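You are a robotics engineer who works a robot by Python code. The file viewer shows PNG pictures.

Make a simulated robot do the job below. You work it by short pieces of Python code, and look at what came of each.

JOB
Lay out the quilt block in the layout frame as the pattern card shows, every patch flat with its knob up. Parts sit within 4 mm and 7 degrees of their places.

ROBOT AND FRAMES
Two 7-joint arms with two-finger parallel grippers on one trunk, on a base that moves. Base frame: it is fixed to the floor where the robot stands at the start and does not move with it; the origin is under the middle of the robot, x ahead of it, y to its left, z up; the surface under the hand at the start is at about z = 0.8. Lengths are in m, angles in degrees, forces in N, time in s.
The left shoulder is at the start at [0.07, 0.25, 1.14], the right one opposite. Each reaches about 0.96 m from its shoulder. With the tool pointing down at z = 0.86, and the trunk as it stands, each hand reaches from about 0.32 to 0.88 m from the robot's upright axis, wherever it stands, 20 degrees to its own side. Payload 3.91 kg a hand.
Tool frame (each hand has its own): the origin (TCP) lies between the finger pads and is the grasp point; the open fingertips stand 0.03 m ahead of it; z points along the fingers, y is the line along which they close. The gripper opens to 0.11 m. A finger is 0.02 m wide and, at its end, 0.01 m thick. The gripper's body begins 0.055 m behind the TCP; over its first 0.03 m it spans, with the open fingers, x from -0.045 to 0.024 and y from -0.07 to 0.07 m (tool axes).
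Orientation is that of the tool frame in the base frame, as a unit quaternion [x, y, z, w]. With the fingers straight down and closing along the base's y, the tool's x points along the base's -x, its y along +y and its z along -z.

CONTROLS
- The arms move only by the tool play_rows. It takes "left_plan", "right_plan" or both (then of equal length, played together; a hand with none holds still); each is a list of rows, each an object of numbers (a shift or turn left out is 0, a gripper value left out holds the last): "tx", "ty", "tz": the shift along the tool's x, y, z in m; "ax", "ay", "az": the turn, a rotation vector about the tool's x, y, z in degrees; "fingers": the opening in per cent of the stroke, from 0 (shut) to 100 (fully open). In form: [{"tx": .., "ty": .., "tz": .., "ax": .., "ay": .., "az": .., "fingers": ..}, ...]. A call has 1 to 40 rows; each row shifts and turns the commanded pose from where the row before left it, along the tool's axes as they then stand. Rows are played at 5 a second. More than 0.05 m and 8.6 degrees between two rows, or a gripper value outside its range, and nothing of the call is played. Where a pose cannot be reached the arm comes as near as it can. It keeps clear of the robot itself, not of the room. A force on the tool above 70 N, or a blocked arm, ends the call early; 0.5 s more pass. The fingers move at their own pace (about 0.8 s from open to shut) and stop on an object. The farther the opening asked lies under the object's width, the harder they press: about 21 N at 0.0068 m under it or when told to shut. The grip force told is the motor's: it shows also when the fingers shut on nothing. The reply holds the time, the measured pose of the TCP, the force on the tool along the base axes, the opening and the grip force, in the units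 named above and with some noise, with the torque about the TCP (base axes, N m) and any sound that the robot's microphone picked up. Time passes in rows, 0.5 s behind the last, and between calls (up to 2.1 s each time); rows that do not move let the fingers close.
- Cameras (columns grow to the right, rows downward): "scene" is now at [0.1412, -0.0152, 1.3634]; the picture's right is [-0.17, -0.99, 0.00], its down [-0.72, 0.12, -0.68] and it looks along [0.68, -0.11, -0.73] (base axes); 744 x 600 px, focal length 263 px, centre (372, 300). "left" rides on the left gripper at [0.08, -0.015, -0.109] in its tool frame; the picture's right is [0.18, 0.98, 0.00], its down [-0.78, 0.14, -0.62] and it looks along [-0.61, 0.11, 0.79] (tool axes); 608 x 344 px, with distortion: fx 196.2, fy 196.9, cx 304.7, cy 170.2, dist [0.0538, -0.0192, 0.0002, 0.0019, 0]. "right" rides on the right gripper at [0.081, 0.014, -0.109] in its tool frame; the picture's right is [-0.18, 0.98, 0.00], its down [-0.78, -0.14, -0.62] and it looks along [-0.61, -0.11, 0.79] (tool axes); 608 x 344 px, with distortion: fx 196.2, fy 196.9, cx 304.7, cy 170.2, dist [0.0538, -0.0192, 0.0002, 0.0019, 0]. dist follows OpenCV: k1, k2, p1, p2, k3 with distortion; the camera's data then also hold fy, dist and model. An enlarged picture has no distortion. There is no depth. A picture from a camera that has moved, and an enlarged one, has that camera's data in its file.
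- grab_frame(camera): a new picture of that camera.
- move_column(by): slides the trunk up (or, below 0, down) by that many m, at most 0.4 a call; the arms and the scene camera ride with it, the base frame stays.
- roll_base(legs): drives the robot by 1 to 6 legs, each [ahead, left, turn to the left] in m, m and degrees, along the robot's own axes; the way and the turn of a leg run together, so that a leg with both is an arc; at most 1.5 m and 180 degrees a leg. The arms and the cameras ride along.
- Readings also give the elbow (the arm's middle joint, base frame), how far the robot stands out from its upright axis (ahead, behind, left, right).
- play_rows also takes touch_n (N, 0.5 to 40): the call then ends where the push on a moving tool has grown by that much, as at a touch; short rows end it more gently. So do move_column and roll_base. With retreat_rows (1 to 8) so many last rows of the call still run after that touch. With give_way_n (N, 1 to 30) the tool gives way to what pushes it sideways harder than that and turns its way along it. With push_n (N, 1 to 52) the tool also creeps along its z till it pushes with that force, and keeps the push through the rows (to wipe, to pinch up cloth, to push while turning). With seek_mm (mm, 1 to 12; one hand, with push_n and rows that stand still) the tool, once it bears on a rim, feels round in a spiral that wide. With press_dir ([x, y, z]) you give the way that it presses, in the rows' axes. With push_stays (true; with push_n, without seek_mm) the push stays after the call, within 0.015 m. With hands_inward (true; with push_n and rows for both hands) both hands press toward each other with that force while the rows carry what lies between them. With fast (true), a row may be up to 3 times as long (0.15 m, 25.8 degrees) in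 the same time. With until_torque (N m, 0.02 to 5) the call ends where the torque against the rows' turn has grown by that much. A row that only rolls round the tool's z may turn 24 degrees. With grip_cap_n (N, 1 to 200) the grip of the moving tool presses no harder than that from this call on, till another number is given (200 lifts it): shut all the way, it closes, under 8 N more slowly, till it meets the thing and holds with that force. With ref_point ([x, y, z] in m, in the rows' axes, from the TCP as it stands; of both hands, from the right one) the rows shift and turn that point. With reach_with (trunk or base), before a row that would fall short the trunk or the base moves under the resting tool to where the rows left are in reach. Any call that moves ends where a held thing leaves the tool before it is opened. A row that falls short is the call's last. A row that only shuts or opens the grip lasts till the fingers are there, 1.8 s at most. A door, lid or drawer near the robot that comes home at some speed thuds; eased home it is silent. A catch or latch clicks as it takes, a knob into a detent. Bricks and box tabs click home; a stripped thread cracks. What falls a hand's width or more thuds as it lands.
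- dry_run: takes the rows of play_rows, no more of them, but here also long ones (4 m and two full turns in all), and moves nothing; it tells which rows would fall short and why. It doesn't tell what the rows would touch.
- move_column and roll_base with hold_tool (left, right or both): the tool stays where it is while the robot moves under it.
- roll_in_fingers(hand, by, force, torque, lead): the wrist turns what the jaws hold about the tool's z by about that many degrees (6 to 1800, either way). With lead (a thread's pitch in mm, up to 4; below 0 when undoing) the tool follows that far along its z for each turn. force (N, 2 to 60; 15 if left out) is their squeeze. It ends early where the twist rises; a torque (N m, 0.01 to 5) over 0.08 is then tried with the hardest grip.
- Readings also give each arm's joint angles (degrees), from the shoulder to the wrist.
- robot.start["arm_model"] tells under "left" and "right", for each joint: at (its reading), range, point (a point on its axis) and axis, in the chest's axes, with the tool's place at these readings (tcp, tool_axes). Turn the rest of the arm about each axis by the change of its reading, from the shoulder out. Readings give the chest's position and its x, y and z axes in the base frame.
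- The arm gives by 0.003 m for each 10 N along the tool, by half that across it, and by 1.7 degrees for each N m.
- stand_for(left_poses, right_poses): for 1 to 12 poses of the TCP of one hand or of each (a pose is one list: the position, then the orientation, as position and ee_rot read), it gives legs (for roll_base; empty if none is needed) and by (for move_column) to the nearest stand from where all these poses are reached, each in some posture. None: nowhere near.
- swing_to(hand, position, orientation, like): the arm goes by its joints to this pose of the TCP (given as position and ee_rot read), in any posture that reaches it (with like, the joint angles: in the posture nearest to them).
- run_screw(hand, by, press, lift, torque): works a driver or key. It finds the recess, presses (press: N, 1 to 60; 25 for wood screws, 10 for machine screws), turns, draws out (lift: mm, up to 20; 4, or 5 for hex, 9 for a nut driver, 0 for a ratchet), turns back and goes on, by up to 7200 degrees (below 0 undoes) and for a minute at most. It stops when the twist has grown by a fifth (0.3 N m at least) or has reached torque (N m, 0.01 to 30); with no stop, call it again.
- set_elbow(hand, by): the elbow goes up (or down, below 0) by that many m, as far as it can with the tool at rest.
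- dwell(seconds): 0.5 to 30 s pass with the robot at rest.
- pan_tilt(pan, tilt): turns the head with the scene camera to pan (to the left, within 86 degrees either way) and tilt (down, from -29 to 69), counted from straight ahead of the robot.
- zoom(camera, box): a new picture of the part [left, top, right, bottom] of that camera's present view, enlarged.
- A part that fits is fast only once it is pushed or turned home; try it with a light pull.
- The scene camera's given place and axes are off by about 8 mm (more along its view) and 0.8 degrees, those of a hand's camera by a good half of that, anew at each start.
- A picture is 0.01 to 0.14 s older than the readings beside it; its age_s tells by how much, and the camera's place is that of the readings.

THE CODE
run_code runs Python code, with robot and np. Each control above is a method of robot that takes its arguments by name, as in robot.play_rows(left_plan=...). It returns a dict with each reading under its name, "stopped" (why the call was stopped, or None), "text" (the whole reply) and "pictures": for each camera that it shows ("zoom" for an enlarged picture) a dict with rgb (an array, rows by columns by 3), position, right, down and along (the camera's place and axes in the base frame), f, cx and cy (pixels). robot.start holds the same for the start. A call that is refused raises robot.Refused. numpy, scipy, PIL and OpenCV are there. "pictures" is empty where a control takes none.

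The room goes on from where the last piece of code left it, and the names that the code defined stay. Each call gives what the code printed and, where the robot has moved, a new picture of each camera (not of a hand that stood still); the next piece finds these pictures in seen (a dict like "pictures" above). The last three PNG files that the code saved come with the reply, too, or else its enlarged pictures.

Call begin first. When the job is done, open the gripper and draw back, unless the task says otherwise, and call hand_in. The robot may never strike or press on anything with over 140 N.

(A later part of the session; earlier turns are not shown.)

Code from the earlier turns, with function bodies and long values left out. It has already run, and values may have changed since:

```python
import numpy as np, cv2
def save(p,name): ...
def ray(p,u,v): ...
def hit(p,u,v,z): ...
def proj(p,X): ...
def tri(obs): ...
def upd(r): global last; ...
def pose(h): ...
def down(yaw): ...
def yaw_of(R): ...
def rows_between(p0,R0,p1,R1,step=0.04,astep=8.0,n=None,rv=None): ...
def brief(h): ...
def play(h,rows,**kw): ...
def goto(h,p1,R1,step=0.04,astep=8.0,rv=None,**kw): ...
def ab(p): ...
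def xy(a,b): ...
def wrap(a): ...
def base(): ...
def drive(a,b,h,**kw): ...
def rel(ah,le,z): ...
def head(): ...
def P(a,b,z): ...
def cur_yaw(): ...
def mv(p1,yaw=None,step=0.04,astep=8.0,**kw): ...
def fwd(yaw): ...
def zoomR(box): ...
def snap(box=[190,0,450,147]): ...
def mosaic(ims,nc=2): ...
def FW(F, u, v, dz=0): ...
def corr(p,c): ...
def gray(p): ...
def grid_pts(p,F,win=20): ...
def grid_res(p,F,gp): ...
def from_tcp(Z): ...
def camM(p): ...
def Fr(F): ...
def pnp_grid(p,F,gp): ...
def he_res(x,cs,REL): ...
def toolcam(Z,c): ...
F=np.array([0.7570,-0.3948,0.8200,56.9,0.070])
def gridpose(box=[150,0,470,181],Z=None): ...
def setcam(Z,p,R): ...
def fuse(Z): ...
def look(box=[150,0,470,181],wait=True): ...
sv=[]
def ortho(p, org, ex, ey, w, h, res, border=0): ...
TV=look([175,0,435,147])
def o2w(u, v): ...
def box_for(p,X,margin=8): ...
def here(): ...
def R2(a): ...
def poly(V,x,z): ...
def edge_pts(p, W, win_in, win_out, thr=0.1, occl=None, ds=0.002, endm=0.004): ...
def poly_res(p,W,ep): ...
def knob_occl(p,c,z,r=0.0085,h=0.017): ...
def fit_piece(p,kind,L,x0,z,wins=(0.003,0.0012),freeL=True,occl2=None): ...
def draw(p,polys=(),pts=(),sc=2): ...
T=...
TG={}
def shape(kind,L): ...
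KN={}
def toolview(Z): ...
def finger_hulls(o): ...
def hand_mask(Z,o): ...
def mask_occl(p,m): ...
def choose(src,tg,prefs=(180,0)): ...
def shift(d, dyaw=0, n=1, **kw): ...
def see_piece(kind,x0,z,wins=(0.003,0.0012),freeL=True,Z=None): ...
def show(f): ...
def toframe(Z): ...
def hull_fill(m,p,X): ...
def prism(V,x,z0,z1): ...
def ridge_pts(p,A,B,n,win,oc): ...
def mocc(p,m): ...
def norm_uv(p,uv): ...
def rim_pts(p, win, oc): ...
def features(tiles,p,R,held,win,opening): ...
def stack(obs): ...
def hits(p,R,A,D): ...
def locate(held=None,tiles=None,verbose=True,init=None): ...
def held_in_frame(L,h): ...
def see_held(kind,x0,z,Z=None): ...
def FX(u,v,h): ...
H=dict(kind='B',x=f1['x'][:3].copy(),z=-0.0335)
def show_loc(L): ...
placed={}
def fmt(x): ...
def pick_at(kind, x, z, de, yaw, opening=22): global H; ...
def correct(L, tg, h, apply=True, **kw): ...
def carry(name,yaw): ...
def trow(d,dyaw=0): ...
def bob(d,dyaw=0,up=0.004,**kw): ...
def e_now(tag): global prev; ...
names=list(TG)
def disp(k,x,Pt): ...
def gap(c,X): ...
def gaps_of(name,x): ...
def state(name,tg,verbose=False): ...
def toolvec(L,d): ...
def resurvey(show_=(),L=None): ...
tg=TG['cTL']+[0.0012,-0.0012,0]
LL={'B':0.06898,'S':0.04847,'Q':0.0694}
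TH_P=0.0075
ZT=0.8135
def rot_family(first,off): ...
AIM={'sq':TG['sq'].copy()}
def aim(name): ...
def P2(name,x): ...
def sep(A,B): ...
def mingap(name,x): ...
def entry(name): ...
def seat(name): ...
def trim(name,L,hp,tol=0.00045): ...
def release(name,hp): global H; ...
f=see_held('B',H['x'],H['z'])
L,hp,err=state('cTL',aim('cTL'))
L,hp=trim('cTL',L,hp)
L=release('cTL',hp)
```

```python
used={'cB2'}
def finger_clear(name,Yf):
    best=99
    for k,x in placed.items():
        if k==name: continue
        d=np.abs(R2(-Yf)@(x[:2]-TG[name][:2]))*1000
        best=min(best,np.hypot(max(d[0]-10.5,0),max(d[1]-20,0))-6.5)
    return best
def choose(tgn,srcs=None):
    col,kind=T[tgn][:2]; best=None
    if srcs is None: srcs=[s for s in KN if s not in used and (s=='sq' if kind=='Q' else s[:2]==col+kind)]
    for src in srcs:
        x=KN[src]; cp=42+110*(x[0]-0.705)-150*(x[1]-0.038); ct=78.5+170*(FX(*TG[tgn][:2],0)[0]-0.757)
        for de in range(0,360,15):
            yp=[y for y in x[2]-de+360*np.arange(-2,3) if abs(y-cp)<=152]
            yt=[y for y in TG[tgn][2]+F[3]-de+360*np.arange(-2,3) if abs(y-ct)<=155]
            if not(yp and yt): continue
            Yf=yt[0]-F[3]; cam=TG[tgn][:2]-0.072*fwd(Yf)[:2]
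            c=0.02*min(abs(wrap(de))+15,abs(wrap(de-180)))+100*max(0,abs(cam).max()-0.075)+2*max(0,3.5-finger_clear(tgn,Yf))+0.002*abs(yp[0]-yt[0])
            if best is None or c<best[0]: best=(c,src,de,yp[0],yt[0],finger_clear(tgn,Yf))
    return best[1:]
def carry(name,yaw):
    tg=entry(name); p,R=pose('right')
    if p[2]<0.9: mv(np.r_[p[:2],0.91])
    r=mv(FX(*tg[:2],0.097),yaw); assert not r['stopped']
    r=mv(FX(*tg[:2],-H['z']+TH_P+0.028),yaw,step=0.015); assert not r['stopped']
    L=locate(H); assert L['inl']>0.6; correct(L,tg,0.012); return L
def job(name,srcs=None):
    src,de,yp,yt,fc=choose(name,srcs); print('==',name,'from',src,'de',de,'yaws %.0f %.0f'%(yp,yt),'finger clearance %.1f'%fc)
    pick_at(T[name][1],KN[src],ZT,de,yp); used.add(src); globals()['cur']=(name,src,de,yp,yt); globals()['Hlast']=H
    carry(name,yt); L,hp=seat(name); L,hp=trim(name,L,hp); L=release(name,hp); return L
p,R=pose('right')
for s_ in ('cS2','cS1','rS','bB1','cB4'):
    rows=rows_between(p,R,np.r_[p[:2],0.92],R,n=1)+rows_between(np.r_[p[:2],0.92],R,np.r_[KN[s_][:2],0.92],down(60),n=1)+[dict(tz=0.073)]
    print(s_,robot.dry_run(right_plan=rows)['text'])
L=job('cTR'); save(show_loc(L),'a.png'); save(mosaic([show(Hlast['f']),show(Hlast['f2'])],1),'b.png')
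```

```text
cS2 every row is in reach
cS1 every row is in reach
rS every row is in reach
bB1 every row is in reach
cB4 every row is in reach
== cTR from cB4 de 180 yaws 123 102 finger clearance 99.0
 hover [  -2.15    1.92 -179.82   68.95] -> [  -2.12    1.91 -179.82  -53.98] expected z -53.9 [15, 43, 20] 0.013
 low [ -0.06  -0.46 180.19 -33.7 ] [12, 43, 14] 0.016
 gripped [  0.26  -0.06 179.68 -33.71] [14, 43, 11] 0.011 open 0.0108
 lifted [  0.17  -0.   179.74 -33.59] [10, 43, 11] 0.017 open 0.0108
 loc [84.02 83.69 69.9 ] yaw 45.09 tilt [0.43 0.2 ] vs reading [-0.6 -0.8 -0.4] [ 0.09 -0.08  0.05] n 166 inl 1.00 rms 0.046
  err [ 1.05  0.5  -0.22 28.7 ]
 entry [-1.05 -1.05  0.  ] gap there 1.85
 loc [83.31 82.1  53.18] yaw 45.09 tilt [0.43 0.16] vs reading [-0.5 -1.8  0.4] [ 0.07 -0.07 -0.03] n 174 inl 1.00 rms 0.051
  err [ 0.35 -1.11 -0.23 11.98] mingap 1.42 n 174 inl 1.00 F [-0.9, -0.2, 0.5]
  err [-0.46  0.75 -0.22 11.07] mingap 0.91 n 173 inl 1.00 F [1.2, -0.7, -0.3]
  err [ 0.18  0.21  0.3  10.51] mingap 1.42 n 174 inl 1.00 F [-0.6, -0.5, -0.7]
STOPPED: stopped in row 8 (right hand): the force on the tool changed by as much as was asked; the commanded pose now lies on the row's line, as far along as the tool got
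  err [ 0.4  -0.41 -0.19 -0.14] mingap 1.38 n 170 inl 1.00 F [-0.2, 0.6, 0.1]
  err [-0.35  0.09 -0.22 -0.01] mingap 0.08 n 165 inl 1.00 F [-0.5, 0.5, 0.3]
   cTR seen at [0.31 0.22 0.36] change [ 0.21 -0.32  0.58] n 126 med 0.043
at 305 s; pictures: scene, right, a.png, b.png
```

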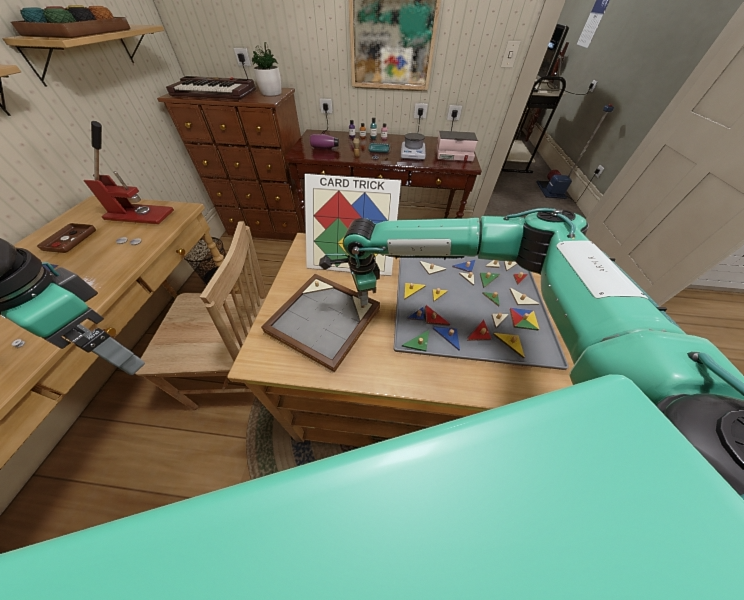

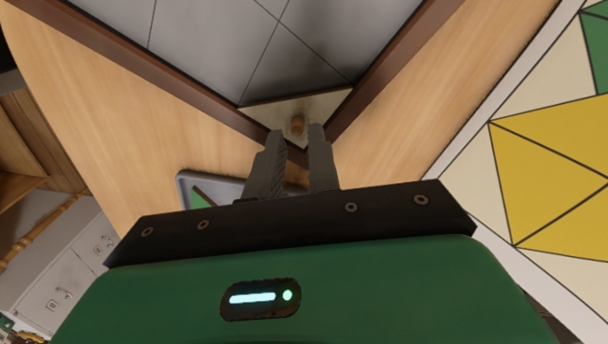

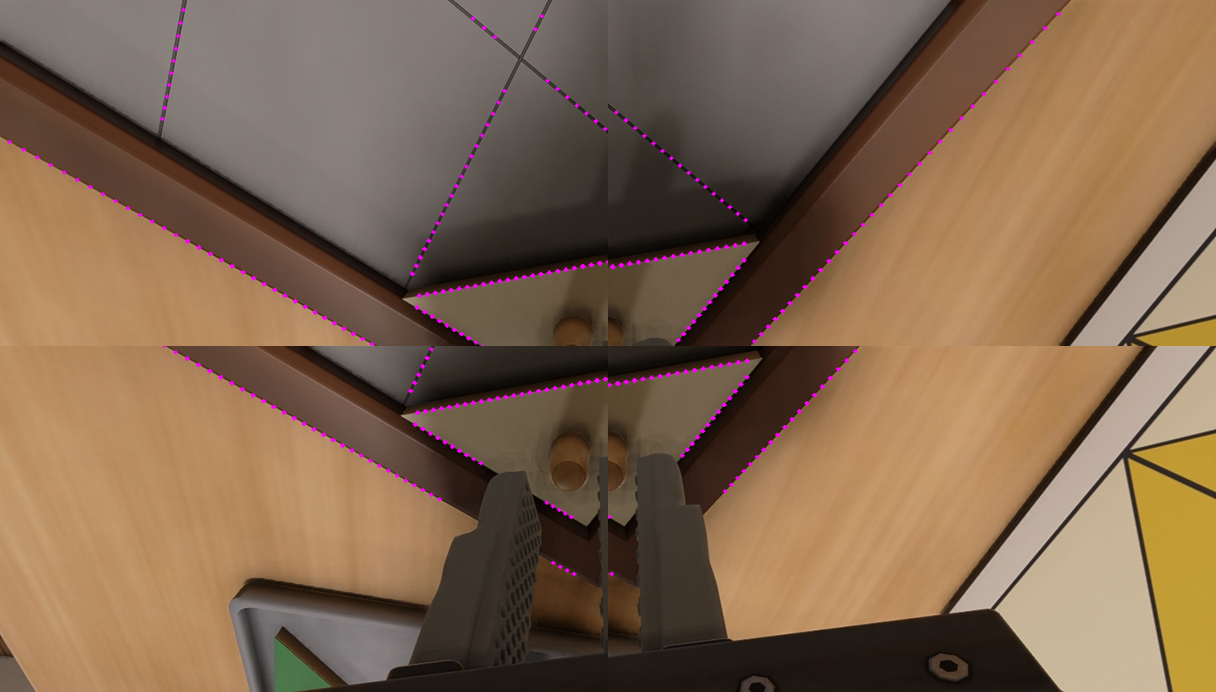

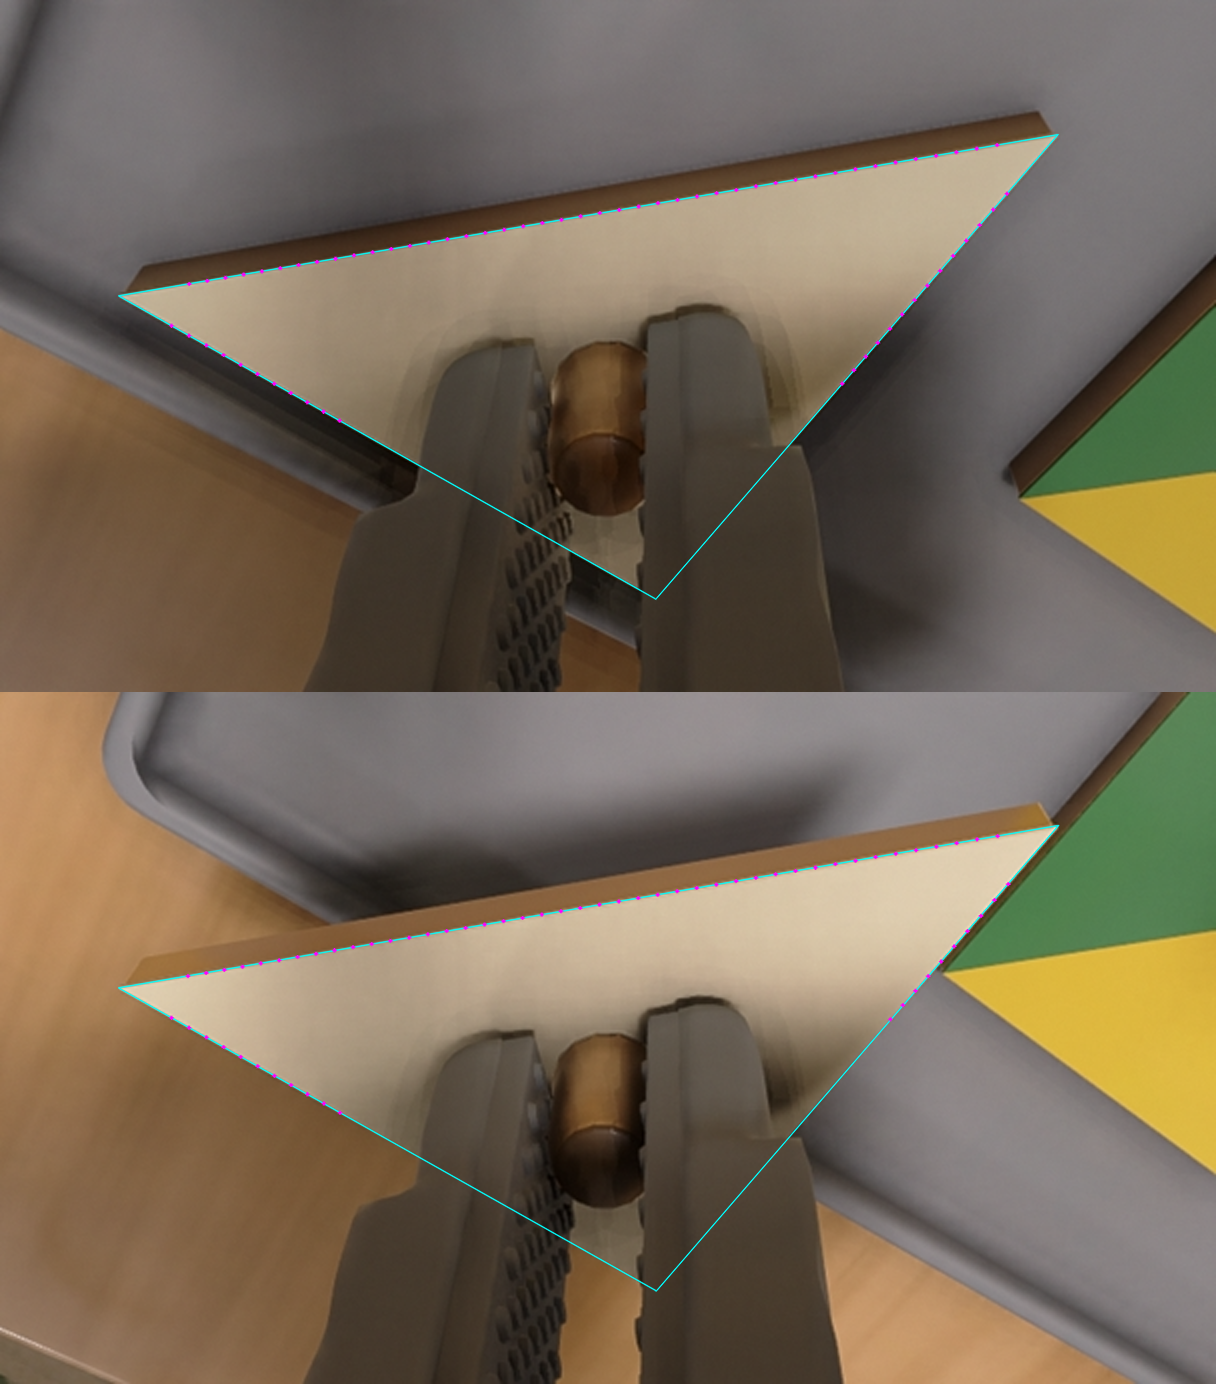

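```python
ims=[]
for n in ('cBL','cBR'):
    L=job(n); ims.append(show_loc(L))
save(mosaic(ims,1),'a.png')
```

```text
== cBL from cB3 de 165 yaws -32 -63 finger clearance 99.0
 hover [  2.64  -2.95 164.53  68.89] -> [  2.74  -2.98 164.53 -53.6 ] expected z -53.4 [14, 43, 14] 0.032
 low [  0.19   0.4  165.02 -34.63] [13, 43, 14] 0.035
 gripped [  0.4    0.02 165.4  -34.3 ] [12, 43, 14] 0.025 open 0.0108
 lifted [  0.96  -0.2  165.36 -35.07] [12, 38, 9] 0.060 open 0.0108
 loc [-82.25 -82.54  68.92] yaw -119.84 tilt [ 0.18 -0.05] vs reading [ 0.8 -0.2  0.8] [-0.11  0.1  -0.07] n 183 inl 1.00 rms 0.040
  err [ 1.12  0.51  0.56 27.12]
 entry [1.05 1.05 0.  ] gap there 1.85
 loc [-82.67 -83.34  53.61] yaw -120.33 tilt [ 0.24 -0.07] vs reading [ 0.5 -0.1 -0.4] [-0.08  0.19 -0.07] n 171 inl 1.00 rms 0.038
  err [ 0.74 -0.29  0.06 11.82] mingap 1.54 n 171 inl 1.00 F [0.5, 1.0, -0.9]
STOPPED: stopped in row 9 (right hand): the force on the tool changed by as much as was asked; the commanded pose now lies on the row's line, as far along as the tool got
  err [ 0.77 -0.43 -0.47  0.34] mingap 1.03 n 162 inl 1.00 F [0.0, 1.0, 0.8]
  err [-0.17  0.12  0.02  0.37] mingap 0.17 n 160 inl 1.00 F [0.6, 1.0, 1.0]
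   cBL seen at [-0.63 -0.37  0.18] change [-0.02 -0.04  0.16] n 127 med 0.047
== cBR from cB1 de 180 yaws -27 12 finger clearance 99.0
 hover [  3.99  -0.12 179.84  68.99] -> [  3.99  -0.12 179.84 -55.19] expected z -55.2 [13, 43, 16] 0.020
 low [  0.73   0.02 179.85 -34.13] [10, 43, 14] 0.022
 gripped [  0.72  -0.21 180.36 -34.02] [14, 43, 10] 0.011 open 0.0103
 lifted [  0.46  -0.14 180.34 -33.63] [9, 43, 11] 0.030 open 0.0103
 loc [ 82.74 -82.85  70.47] yaw -45.03 tilt [0.13 0.04] vs reading [0.3 0.3 0. ] [-0.19 -0.02 -0.06] n 197 inl 1.00 rms 0.046
  err [-0.27 -0.04  0.32 28.95]
 entry [-1.05  1.05  0.  ] gap there 1.85
 loc [ 82.62 -83.21  53.61] yaw -45.04 tilt [0.15 0.01] vs reading [-1.   0.6  0.2] [-0.2  -0.01 -0.03] n 192 inl 1.00 rms 0.050
  err [-0.38 -0.41  0.32 12.09] mingap 1.17 n 192 inl 1.00 F [-1.0, 1.2, -0.2]
STOPPED: stopped in row 9 (right hand): the force on the tool changed by as much as was asked; the commanded pose now lies on the row's line, as far along as the tool got
  err [ 0.59 -0.71 -0.19  0.21] mingap 1.07 n 180 inl 0.99 F [0.0, -0.1, 0.1]
  err [ 0.08  0.71 -0.21  0.16] mingap 0.09 n 176 inl 0.99 F [-0.8, 0.1, 1.0]
  err [-0.55 -0.32  0.25  0.43] mingap -0.19 n 175 inl 0.99 F [-0.4, -0.2, -0.4]
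  err [-0.1   0.27  0.29  0.13] mingap 0.35 n 175 inl 0.99 F [-0.1, 0.6, 0.9]
   cBR seen at [ 0.37 -0.24  0.11] change [ 0.02 -0.05 -0.18] n 123 med 0.043
at 363 s; pictures: scene, right, a.png
```

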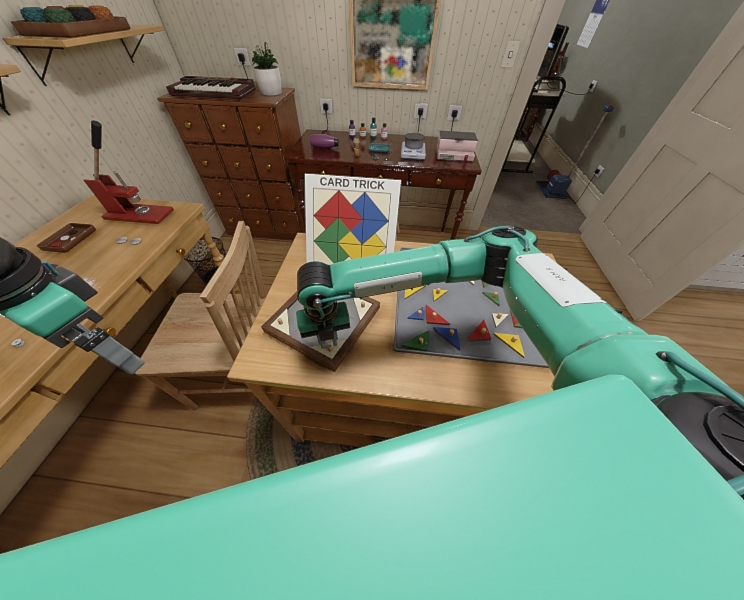

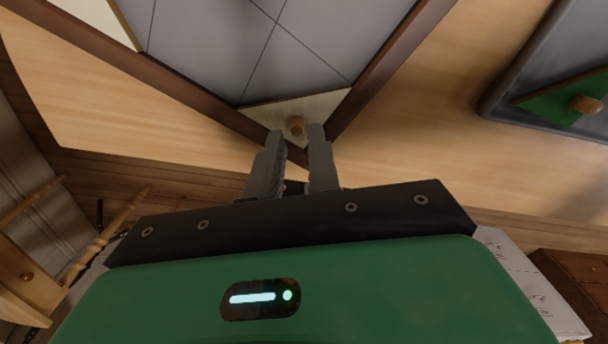

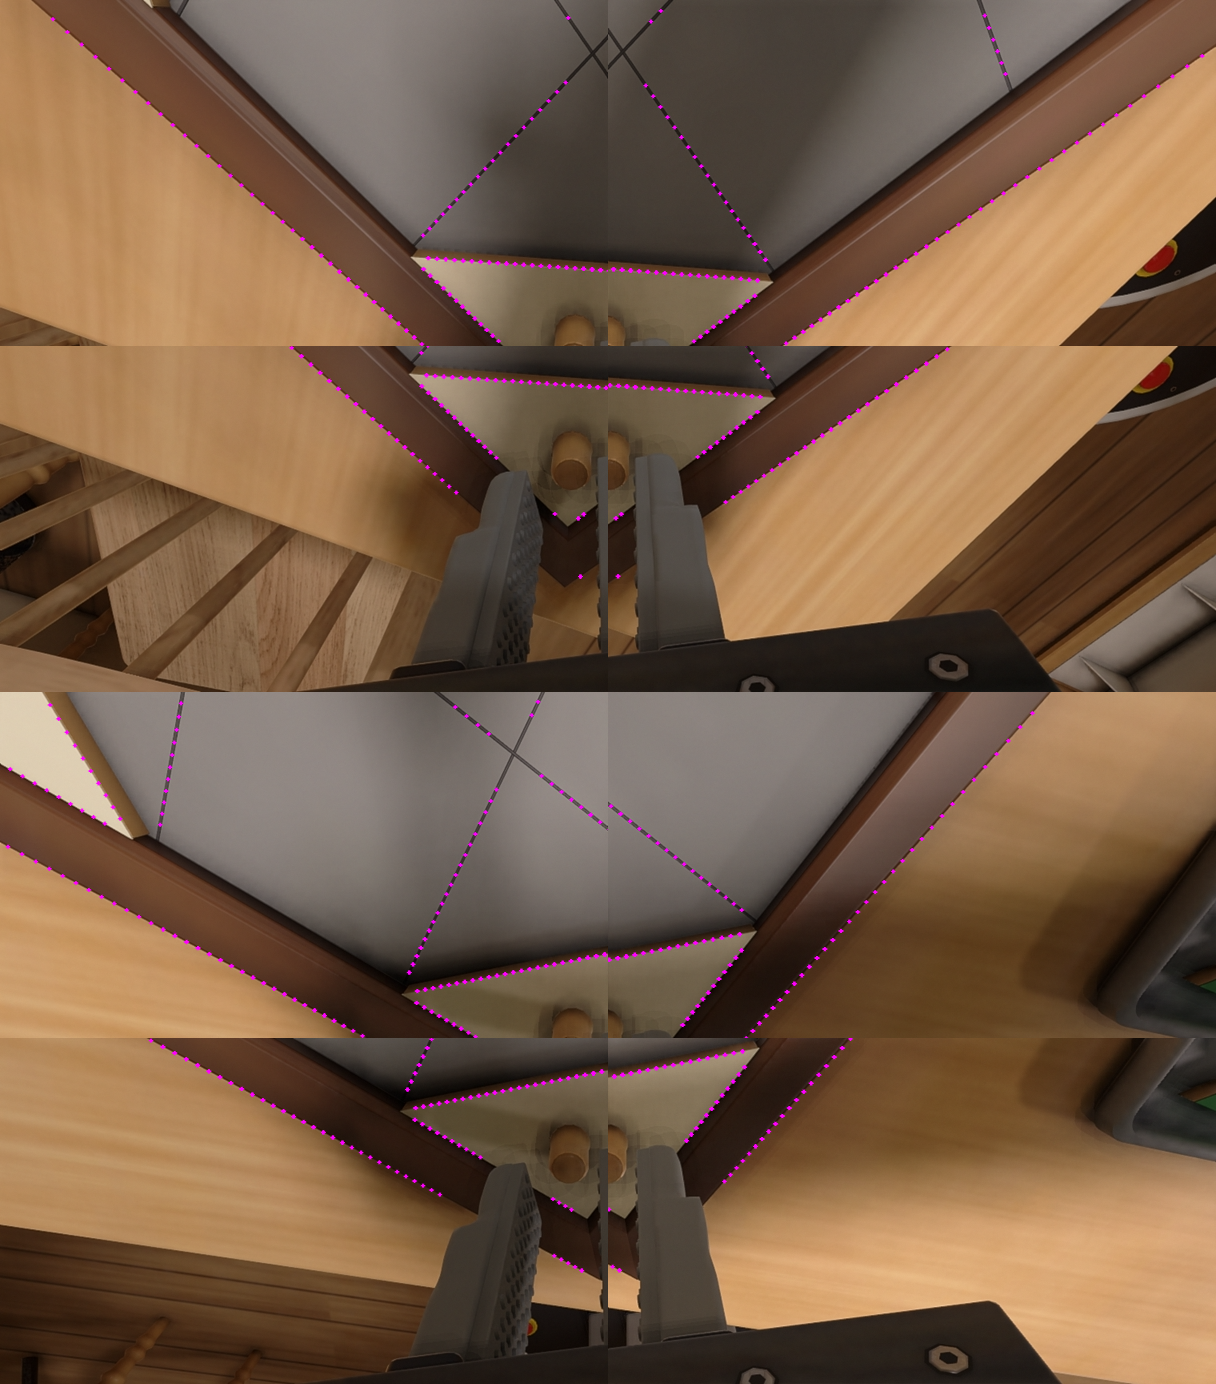

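```python
L=job('rTL'); save(show_loc(L),'a.png'); save(mosaic([show(Hlast['f']),show(Hlast['f2'])],1),'b.png')
```

```text
== rTL from rB1 de 0 yaws 127 192 finger clearance 24.8
 hover [-0.07 -0.73 -0.19 68.69] -> [  0.23  -0.82  -0.19 -55.3 ] expected z -54.6 [16, 13, 29] 0.088
 low [ -0.52   0.2   -0.   -32.97] [10, 9, 15] 0.047
 gripped [  0.01  -0.27   0.03 -33.52] [13, 6, 28] 0.073 open 0.0104
 lifted [ -0.17  -0.17   0.4  -32.86] [15, 8, 29] 0.018 open 0.0104
 loc [-53.14  52.19  70.2 ] yaw 135.11 tilt [0.16 0.26] vs reading [ 0.8 -1.3 -0.2] [0.16 0.05 0.03] n 364 inl 1.00 rms 0.049
  err [ 1.94 -2.26  0.14 29.18]
 entry [ 0.7 -0.7  0. ] gap there 1.92
 loc [-56.27  54.57  52.17] yaw 134.61 tilt [0.28 0.24] vs reading [ 1.  -1.4  0. ] [0.21 0.05 0.01] n 329 inl 1.00 rms 0.059
  err [-1.12  0.1  -0.36 11.14] mingap 0.68 n 329 inl 1.00 F [-0.1, -0.3, 0.0]
  err [ 0.01 -0.16  0.14 11.45] mingap 1.98 n 312 inl 1.00 F [0.3, 0.7, 0.1]
  err [-0.09 -0.6   0.13 -0.65] mingap 1.88 n 289 inl 0.98 F [0.1, 0.6, 0.9]
  err [ 0.37  0.61  0.12 -0.67] mingap 0.02 n 273 inl 1.00 F [0.3, -0.4, 0.6]
  err [ 0.32 -0.04 -0.37  0.33] mingap 0.52 n 278 inl 1.00 F [0.5, -0.8, 0.6]
  err [-0.05 -0.18  0.13  0.36] mingap 0.67 n 276 inl 1.00 F [-0.4, -0.4, 0.1]
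   rTL seen at [-0.78  0.06  0.51] change [-0.18 -0.31  0.38] n 89 med 0.039
at 393 s; pictures: scene, right, a.png, b.png
```

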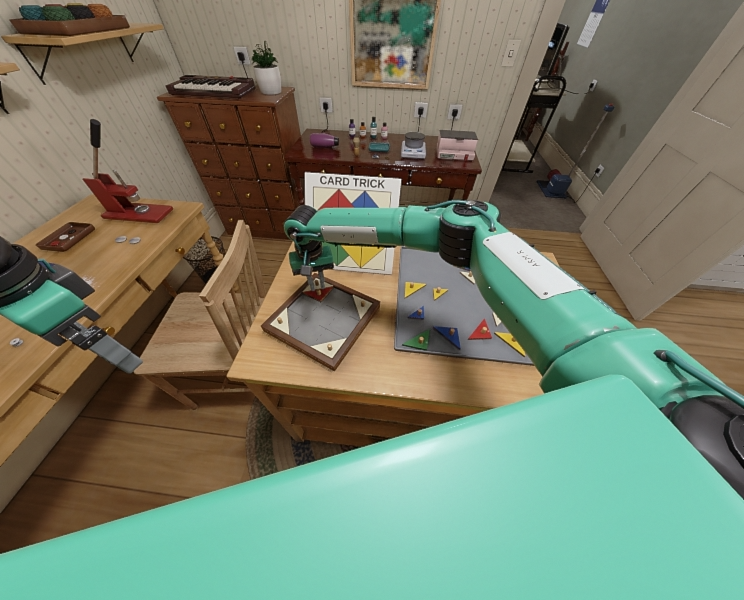

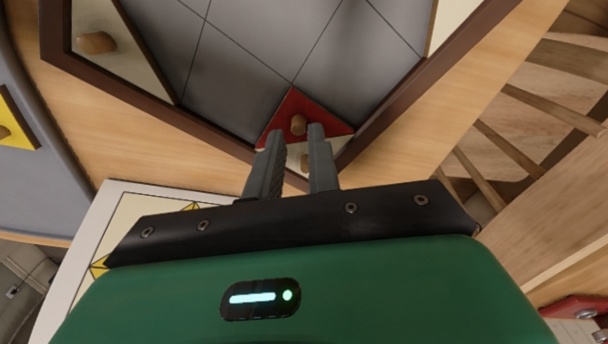

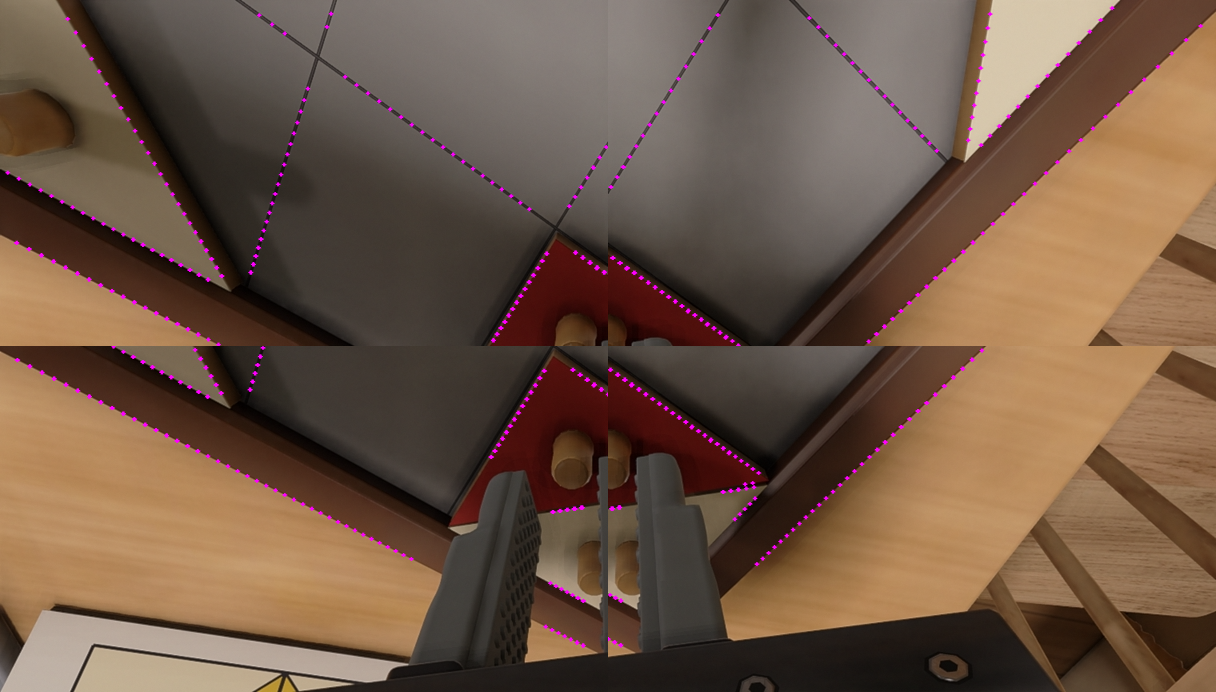

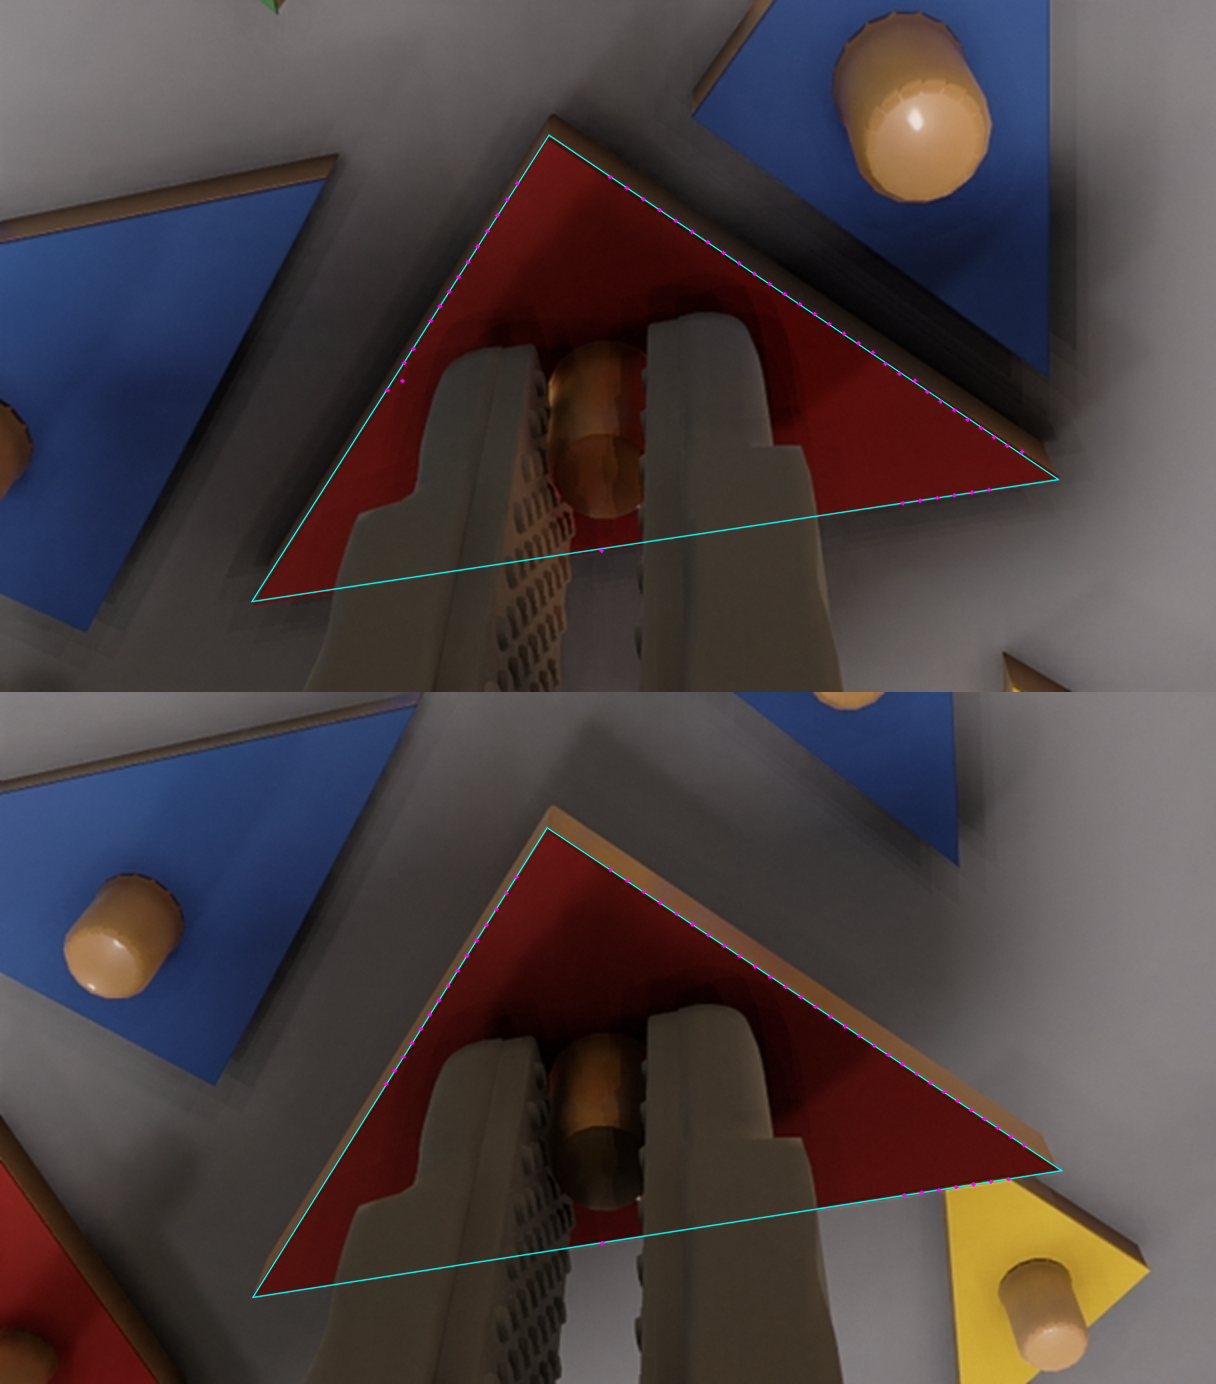

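```python
def job(name,srcs=None):
    global cur,Hlast
    src,de,yp,yt,fc=choose(name,srcs); print('==',name,'from',src,'de',de,'yaws %.0f %.0f'%(yp,yt),'finger clearance %.1f'%fc)
    cur=(name,src,de,yp,yt); pick_at(T[name][1],KN[src],ZT,de,yp); used.add(src); Hlast=H
    return finish(name,yt)
def finish(name,yt):
    f1,f2=H['f'],H['f2']
    if f2['rms']<0.7*f1['rms'] and min(f2['n'])>=5 and abs(f2['xz'][3]-f1['xz'][3])<0.0015: H['x']=f2['xz'][:3].copy(); H['z']=f2['xz'][3]; print(' using the lifted fit')
    carry(name,yt); L,hp=seat(name); L,hp=trim(name,L,hp); L=release(name,hp); return L
ims=[]
for n in ('bTR','yBR','gBL'):
    L=job(n); ims.append(mosaic([cv2.resize(show(Hlast['f2']),(608,346),interpolation=cv2.INTER_AREA),cv2.resize(show_loc(L),(608,346),interpolation=cv2.INTER_AREA)]))
    save(mosaic(ims,1),'a.png')
```

```text
== bTR from bB2 de 0 yaws -53 102 finger clearance 24.4
 hover [ 1.82 -0.58  0.25 68.96] -> [  1.84  -0.58   0.25 -54.05] expected z -54.0 [15, 12, 27] 0.019
 low [  0.07  -0.63  -0.25 -34.33] [10, 7, 15] 0.014
 gripped [ -0.06  -0.09  -0.25 -33.81] [14, 7, 29] 0.029 open 0.0105
 lifted [ -0.    -0.14  -0.24 -34.  ] [14, 8, 29] 0.024 open 0.0105
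 loc [54.09 55.41 69.16] yaw 45.02 tilt [0.38 0.08] vs reading [-0.6 -1.6 -0.1] [-0.   -0.17  0.  ] n 391 inl 1.00 rms 0.065
  err [-0.47  0.55 -0.22 27.85]
 entry [-0.7 -0.7  0. ] gap there 1.72
 loc [54.33 54.5  53.04] yaw 45.03 tilt [0.36 0.07] vs reading [-0.3 -0.3  0.2] [ 0.02 -0.09  0.05] n 328 inl 1.00 rms 0.072
  err [-0.24 -0.36 -0.22 11.73] mingap 1.96 n 328 inl 1.00 F [0.5, 1.3, 0.5]
  err [0.14 0.12 0.25 0.01] mingap 1.69 n 295 inl 1.00 F [0.4, 1.3, 2.5]
  err [-0.25 -0.1   0.24  0.13] mingap 0.40 n 287 inl 1.00 F [1.2, 0.5, -0.5]
   bTR seen at [0.23 0.38 0.31] change [-0.07 -0.07  0.07] n 95 med 0.039
== yBR from yB1 de 0 yaws 34 12 finger clearance 24.5
 hover [ 1.49 -0.68  0.61 68.74] -> [  1.74  -0.75   0.61 -55.56] expected z -55.0 [15, 13, 29] 0.038
 low [  0.25  -0.58  -0.01 -34.13] [10, 9, 16] 0.035
 gripped [  0.3   -0.15   0.1  -33.74] [10, 7, 29] 0.034 open 0.0105
 lifted [  0.29  -0.13   0.21 -33.68] [12, 5, 29] 0.043 open 0.0105
 loc [ 54.07 -54.21  68.69] yaw -45.07 tilt [0.1  0.04] vs reading [-0.9  0.5  0.6] [ 0.    0.04 -0.06] n 370 inl 1.00 rms 0.062
  err [-0.56  0.29  0.03 27.44]
 entry [-0.7  0.7  0. ] gap there 1.92
 loc [ 55.39 -53.12  53.73] yaw -45.09 tilt [0.09 0.07] vs reading [-0.6  0.3 -0.4] [ 0.03  0.02 -0.07] n 312 inl 1.00 rms 0.060
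  err [ 0.74  1.41  0.01 12.48] mingap 1.19 n 312 inl 1.00 F [0.2, 0.4, -0.4]
  err [ 0.18 -0.14  0.03 10.73] mingap 1.75 n 331 inl 1.00 F [-0.6, -0.8, -0.2]
STOPPED: stopped in row 8 (right hand): the force on the tool changed by as much as was asked; the commanded pose now lies on the row's line, as far along as the tool got
  err [ 0.21 -0.26  0.   -0.08] mingap 1.66 n 295 inl 1.00 F [0.0, -0.6, 0.6]
  err [ 0.22  0.43  0.01 -0.07] mingap 0.38 n 289 inl 1.00 F [-0.7, -0.8, -0.2]
   cBR seen at [ 0.83 -0.25  0.16] change [0.42 0.03 0.08] n 25 med 0.020
   bTR seen at [-0.12  0.65  0.34] change [-0.36  0.27  0.03] n 31 med 0.006
   yBR seen at [ 0.75 -0.19  0.09] change [-0.03 -0.06  0.08] n 89 med 0.049
== gBL from gB1 de 345 yaws 51 -63 finger clearance 23.4
 hover [ -0.98  -5.02 -14.49  68.3 ] -> [ -0.27  -5.26 -14.49 -54.67] expected z -53.1 [29, 13, 12] 0.040
 low [  1.13  -0.08 345.01 -34.74] [16, 5, 6] 0.077
 gripped [ -0.75  -0.27 345.25 -33.97] [25, 6, 25] 0.093 open 0.0107
 lifted [ -1.26  -0.17 345.22 -33.21] [29, 7, 27] 0.074 open 0.0107
 loc [-53.92 -54.26  70.65] yaw -119.65 tilt [ 0.16 -0.2 ] vs reading [ 1.2  0.6 -0.6] [0.03 0.12 0.01] n 414 inl 0.96 rms 0.068
  err [ 1.12  1.2   0.6  29.17]
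 entry [0.7 0.7 0. ] gap there 1.92
 loc [-54.5  -54.45  52.54] yaw -120.29 tilt [ 0.22 -0.02] vs reading [ 0.3 -0.2 -0.2] [ 0.05  0.01 -0.02] n 328 inl 1.00 rms 0.073
  err [ 0.58  1.13 -0.04 11.07] mingap 2.52 n 328 inl 1.00 F [0.3, 0.0, 0.1]
  err [-0.33 -0.41 -0.03 11.51] mingap 1.50 n 319 inl 1.00 F [-0.3, -0.5, 0.9]
  err [-0.34 -0.06 -0.05 -0.79] mingap 1.60 n 312 inl 1.00 F [0.1, 0.0, 0.8]
  err [ 0.19  0.2  -0.05 -0.15] mingap 0.83 n 308 inl 1.00 F [0.1, 0.2, -0.6]
   rTL seen at [-0.56  0.16  0.65] change [0.19 0.3  0.14] n 38 med 0.007
   gBL seen at [-0.26 -0.44 -0.07] change [ 0.1  -0.09 -0.02] n 96 med 0.031
at 478 s; pictures: scene, right, a.png
```

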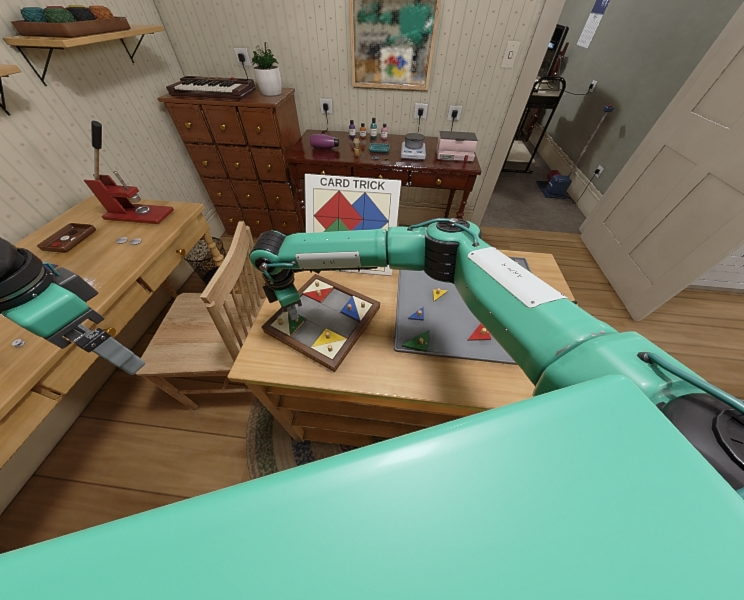

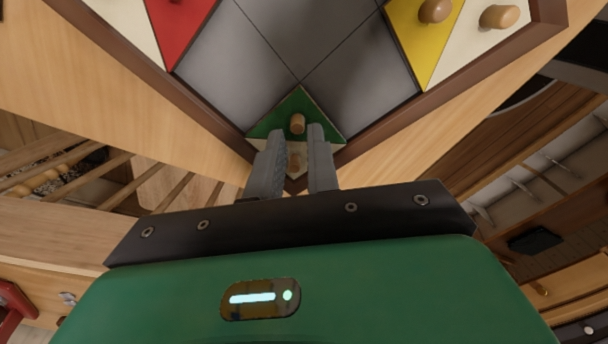

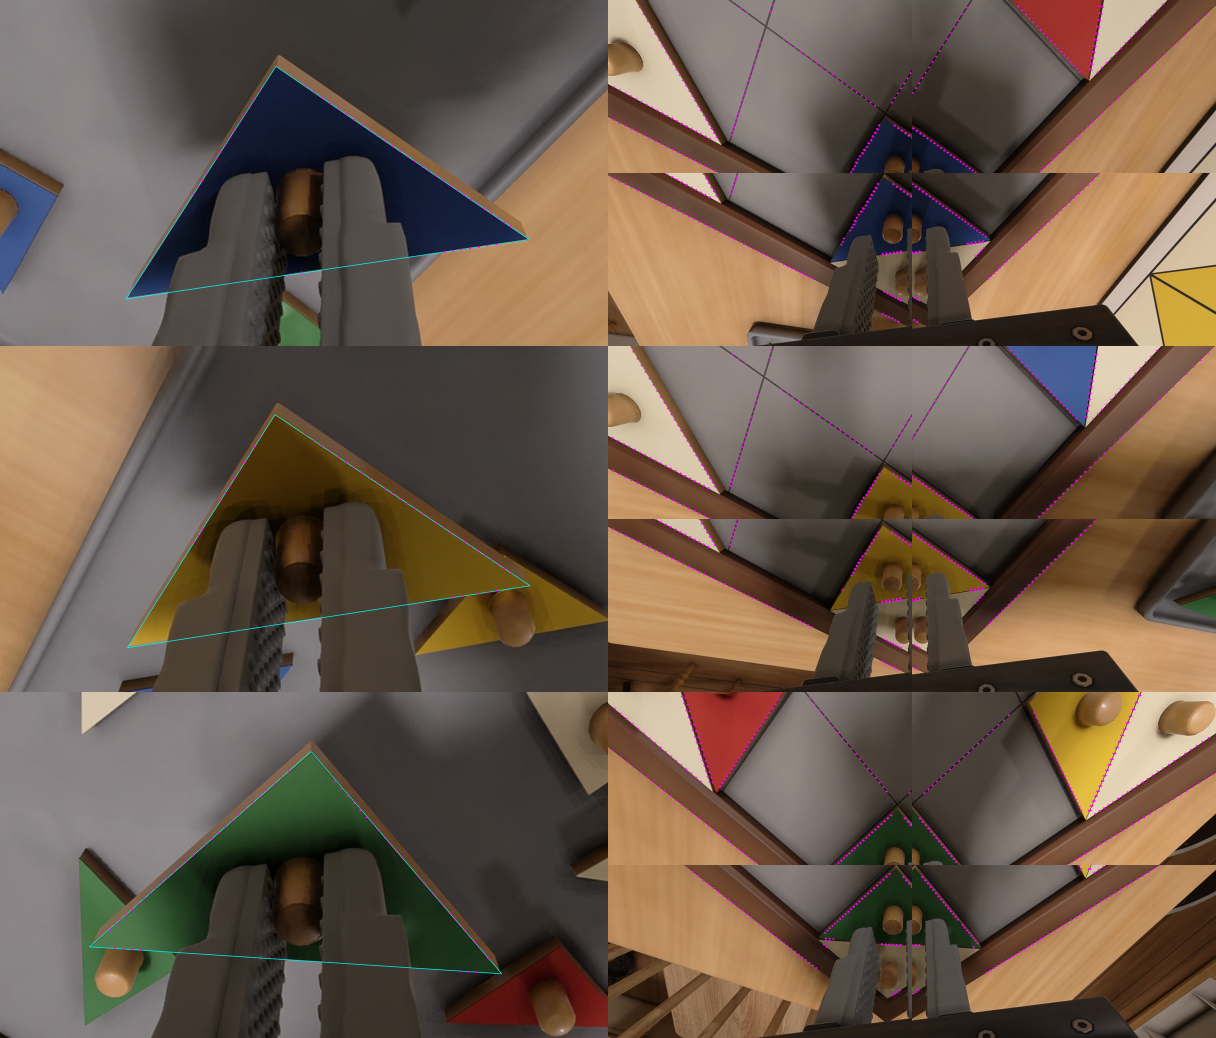

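```python
r=mv(np.r_[pose('right')[0][:2],0.93]); r=play('right',[dict(fingers=100)])
sv2=[]
for a,b,y in [(0.80,0.08,20),(0.78,0.28,20),(0.60,0.28,0)]:
    r=mv(P(a,b,0.99),y); assert not r['stopped']; Z=look([170,0,440,153]); sv2.append(Z)
pics=sv+sv2+[TV]; KN2={}
for k in KN:
    if k in used: continue
    kind='Q' if k=='sq' else k[1]; res=[]
    for Z in pics:
        m=hand_mask(Z,0.11); oc=mocc(Z,m); W=poly(shape(kind,LL[kind]),KN[k],ZT)
        if any(oc(w) for w in W): continue
        f=fit_piece(Z,kind,LL[kind],KN[k],ZT,wins=(0.004,0.004,0.002,0.001),occl2=oc)
        if f is not None and min(f['n'])>=5 and abs(f['x'][3]-LL[kind])<0.0015: res.append(f['x'])
    print(k,[fmt(x-np.r_[KN[k],0]).tolist() for x in res])
    if res: KN2[k]=np.median(res,0)[:3]
save(mosaic([draw(Z,[poly(shape('Q' if k=='sq' else k[1],LL['Q' if k=='sq' else k[1]]),x,ZT) for k,x in KN2.items() if np.linalg.norm(x[:2]-Z['p'][:2])<0.22],sc=1) for Z in sv2]),'a.png')
```

```text
bB1 []
cS1 []
cS2 []
cS3 [[0.59, -2.31, -0.48, 48.31], [2.51, -2.45, -0.55, 48.36], [1.47, -0.95, -0.58, 48.07]]
rS [[-0.44, -2.34, 1.35, 48.33], [1.25, -1.96, 1.32, 48.88]]
yS [[0.69, 0.21, 0.48, 48.23]]
gS [[2.46, -2.68, 0.14, 48.15], [1.12, -1.16, 0.08, 48.01]]
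bS [[-1.79, -0.3, 0.46, 47.98], [-0.23, 0.73, 0.45, 48.47]]
cS4 [[-1.37, -2.26, -0.27, 48.45], [0.67, -2.58, -0.05, 47.98]]
rB2 [[-2.66, -2.33, -0.33, 69.02], [-2.61, -2.01, -0.47, 68.77], [-0.6, -1.82, -0.26, 68.33]]
gB2 [[-0.57, 0.23, -1.38, 68.43]]
yB2 [[-2.18, -2.63, -0.27, 68.6], [-0.54, -2.67, -0.13, 68.47]]
sq [[-0.25, -2.28, -0.13, 69.2]]
at 488 s; pictures: scene, right, a.png
```

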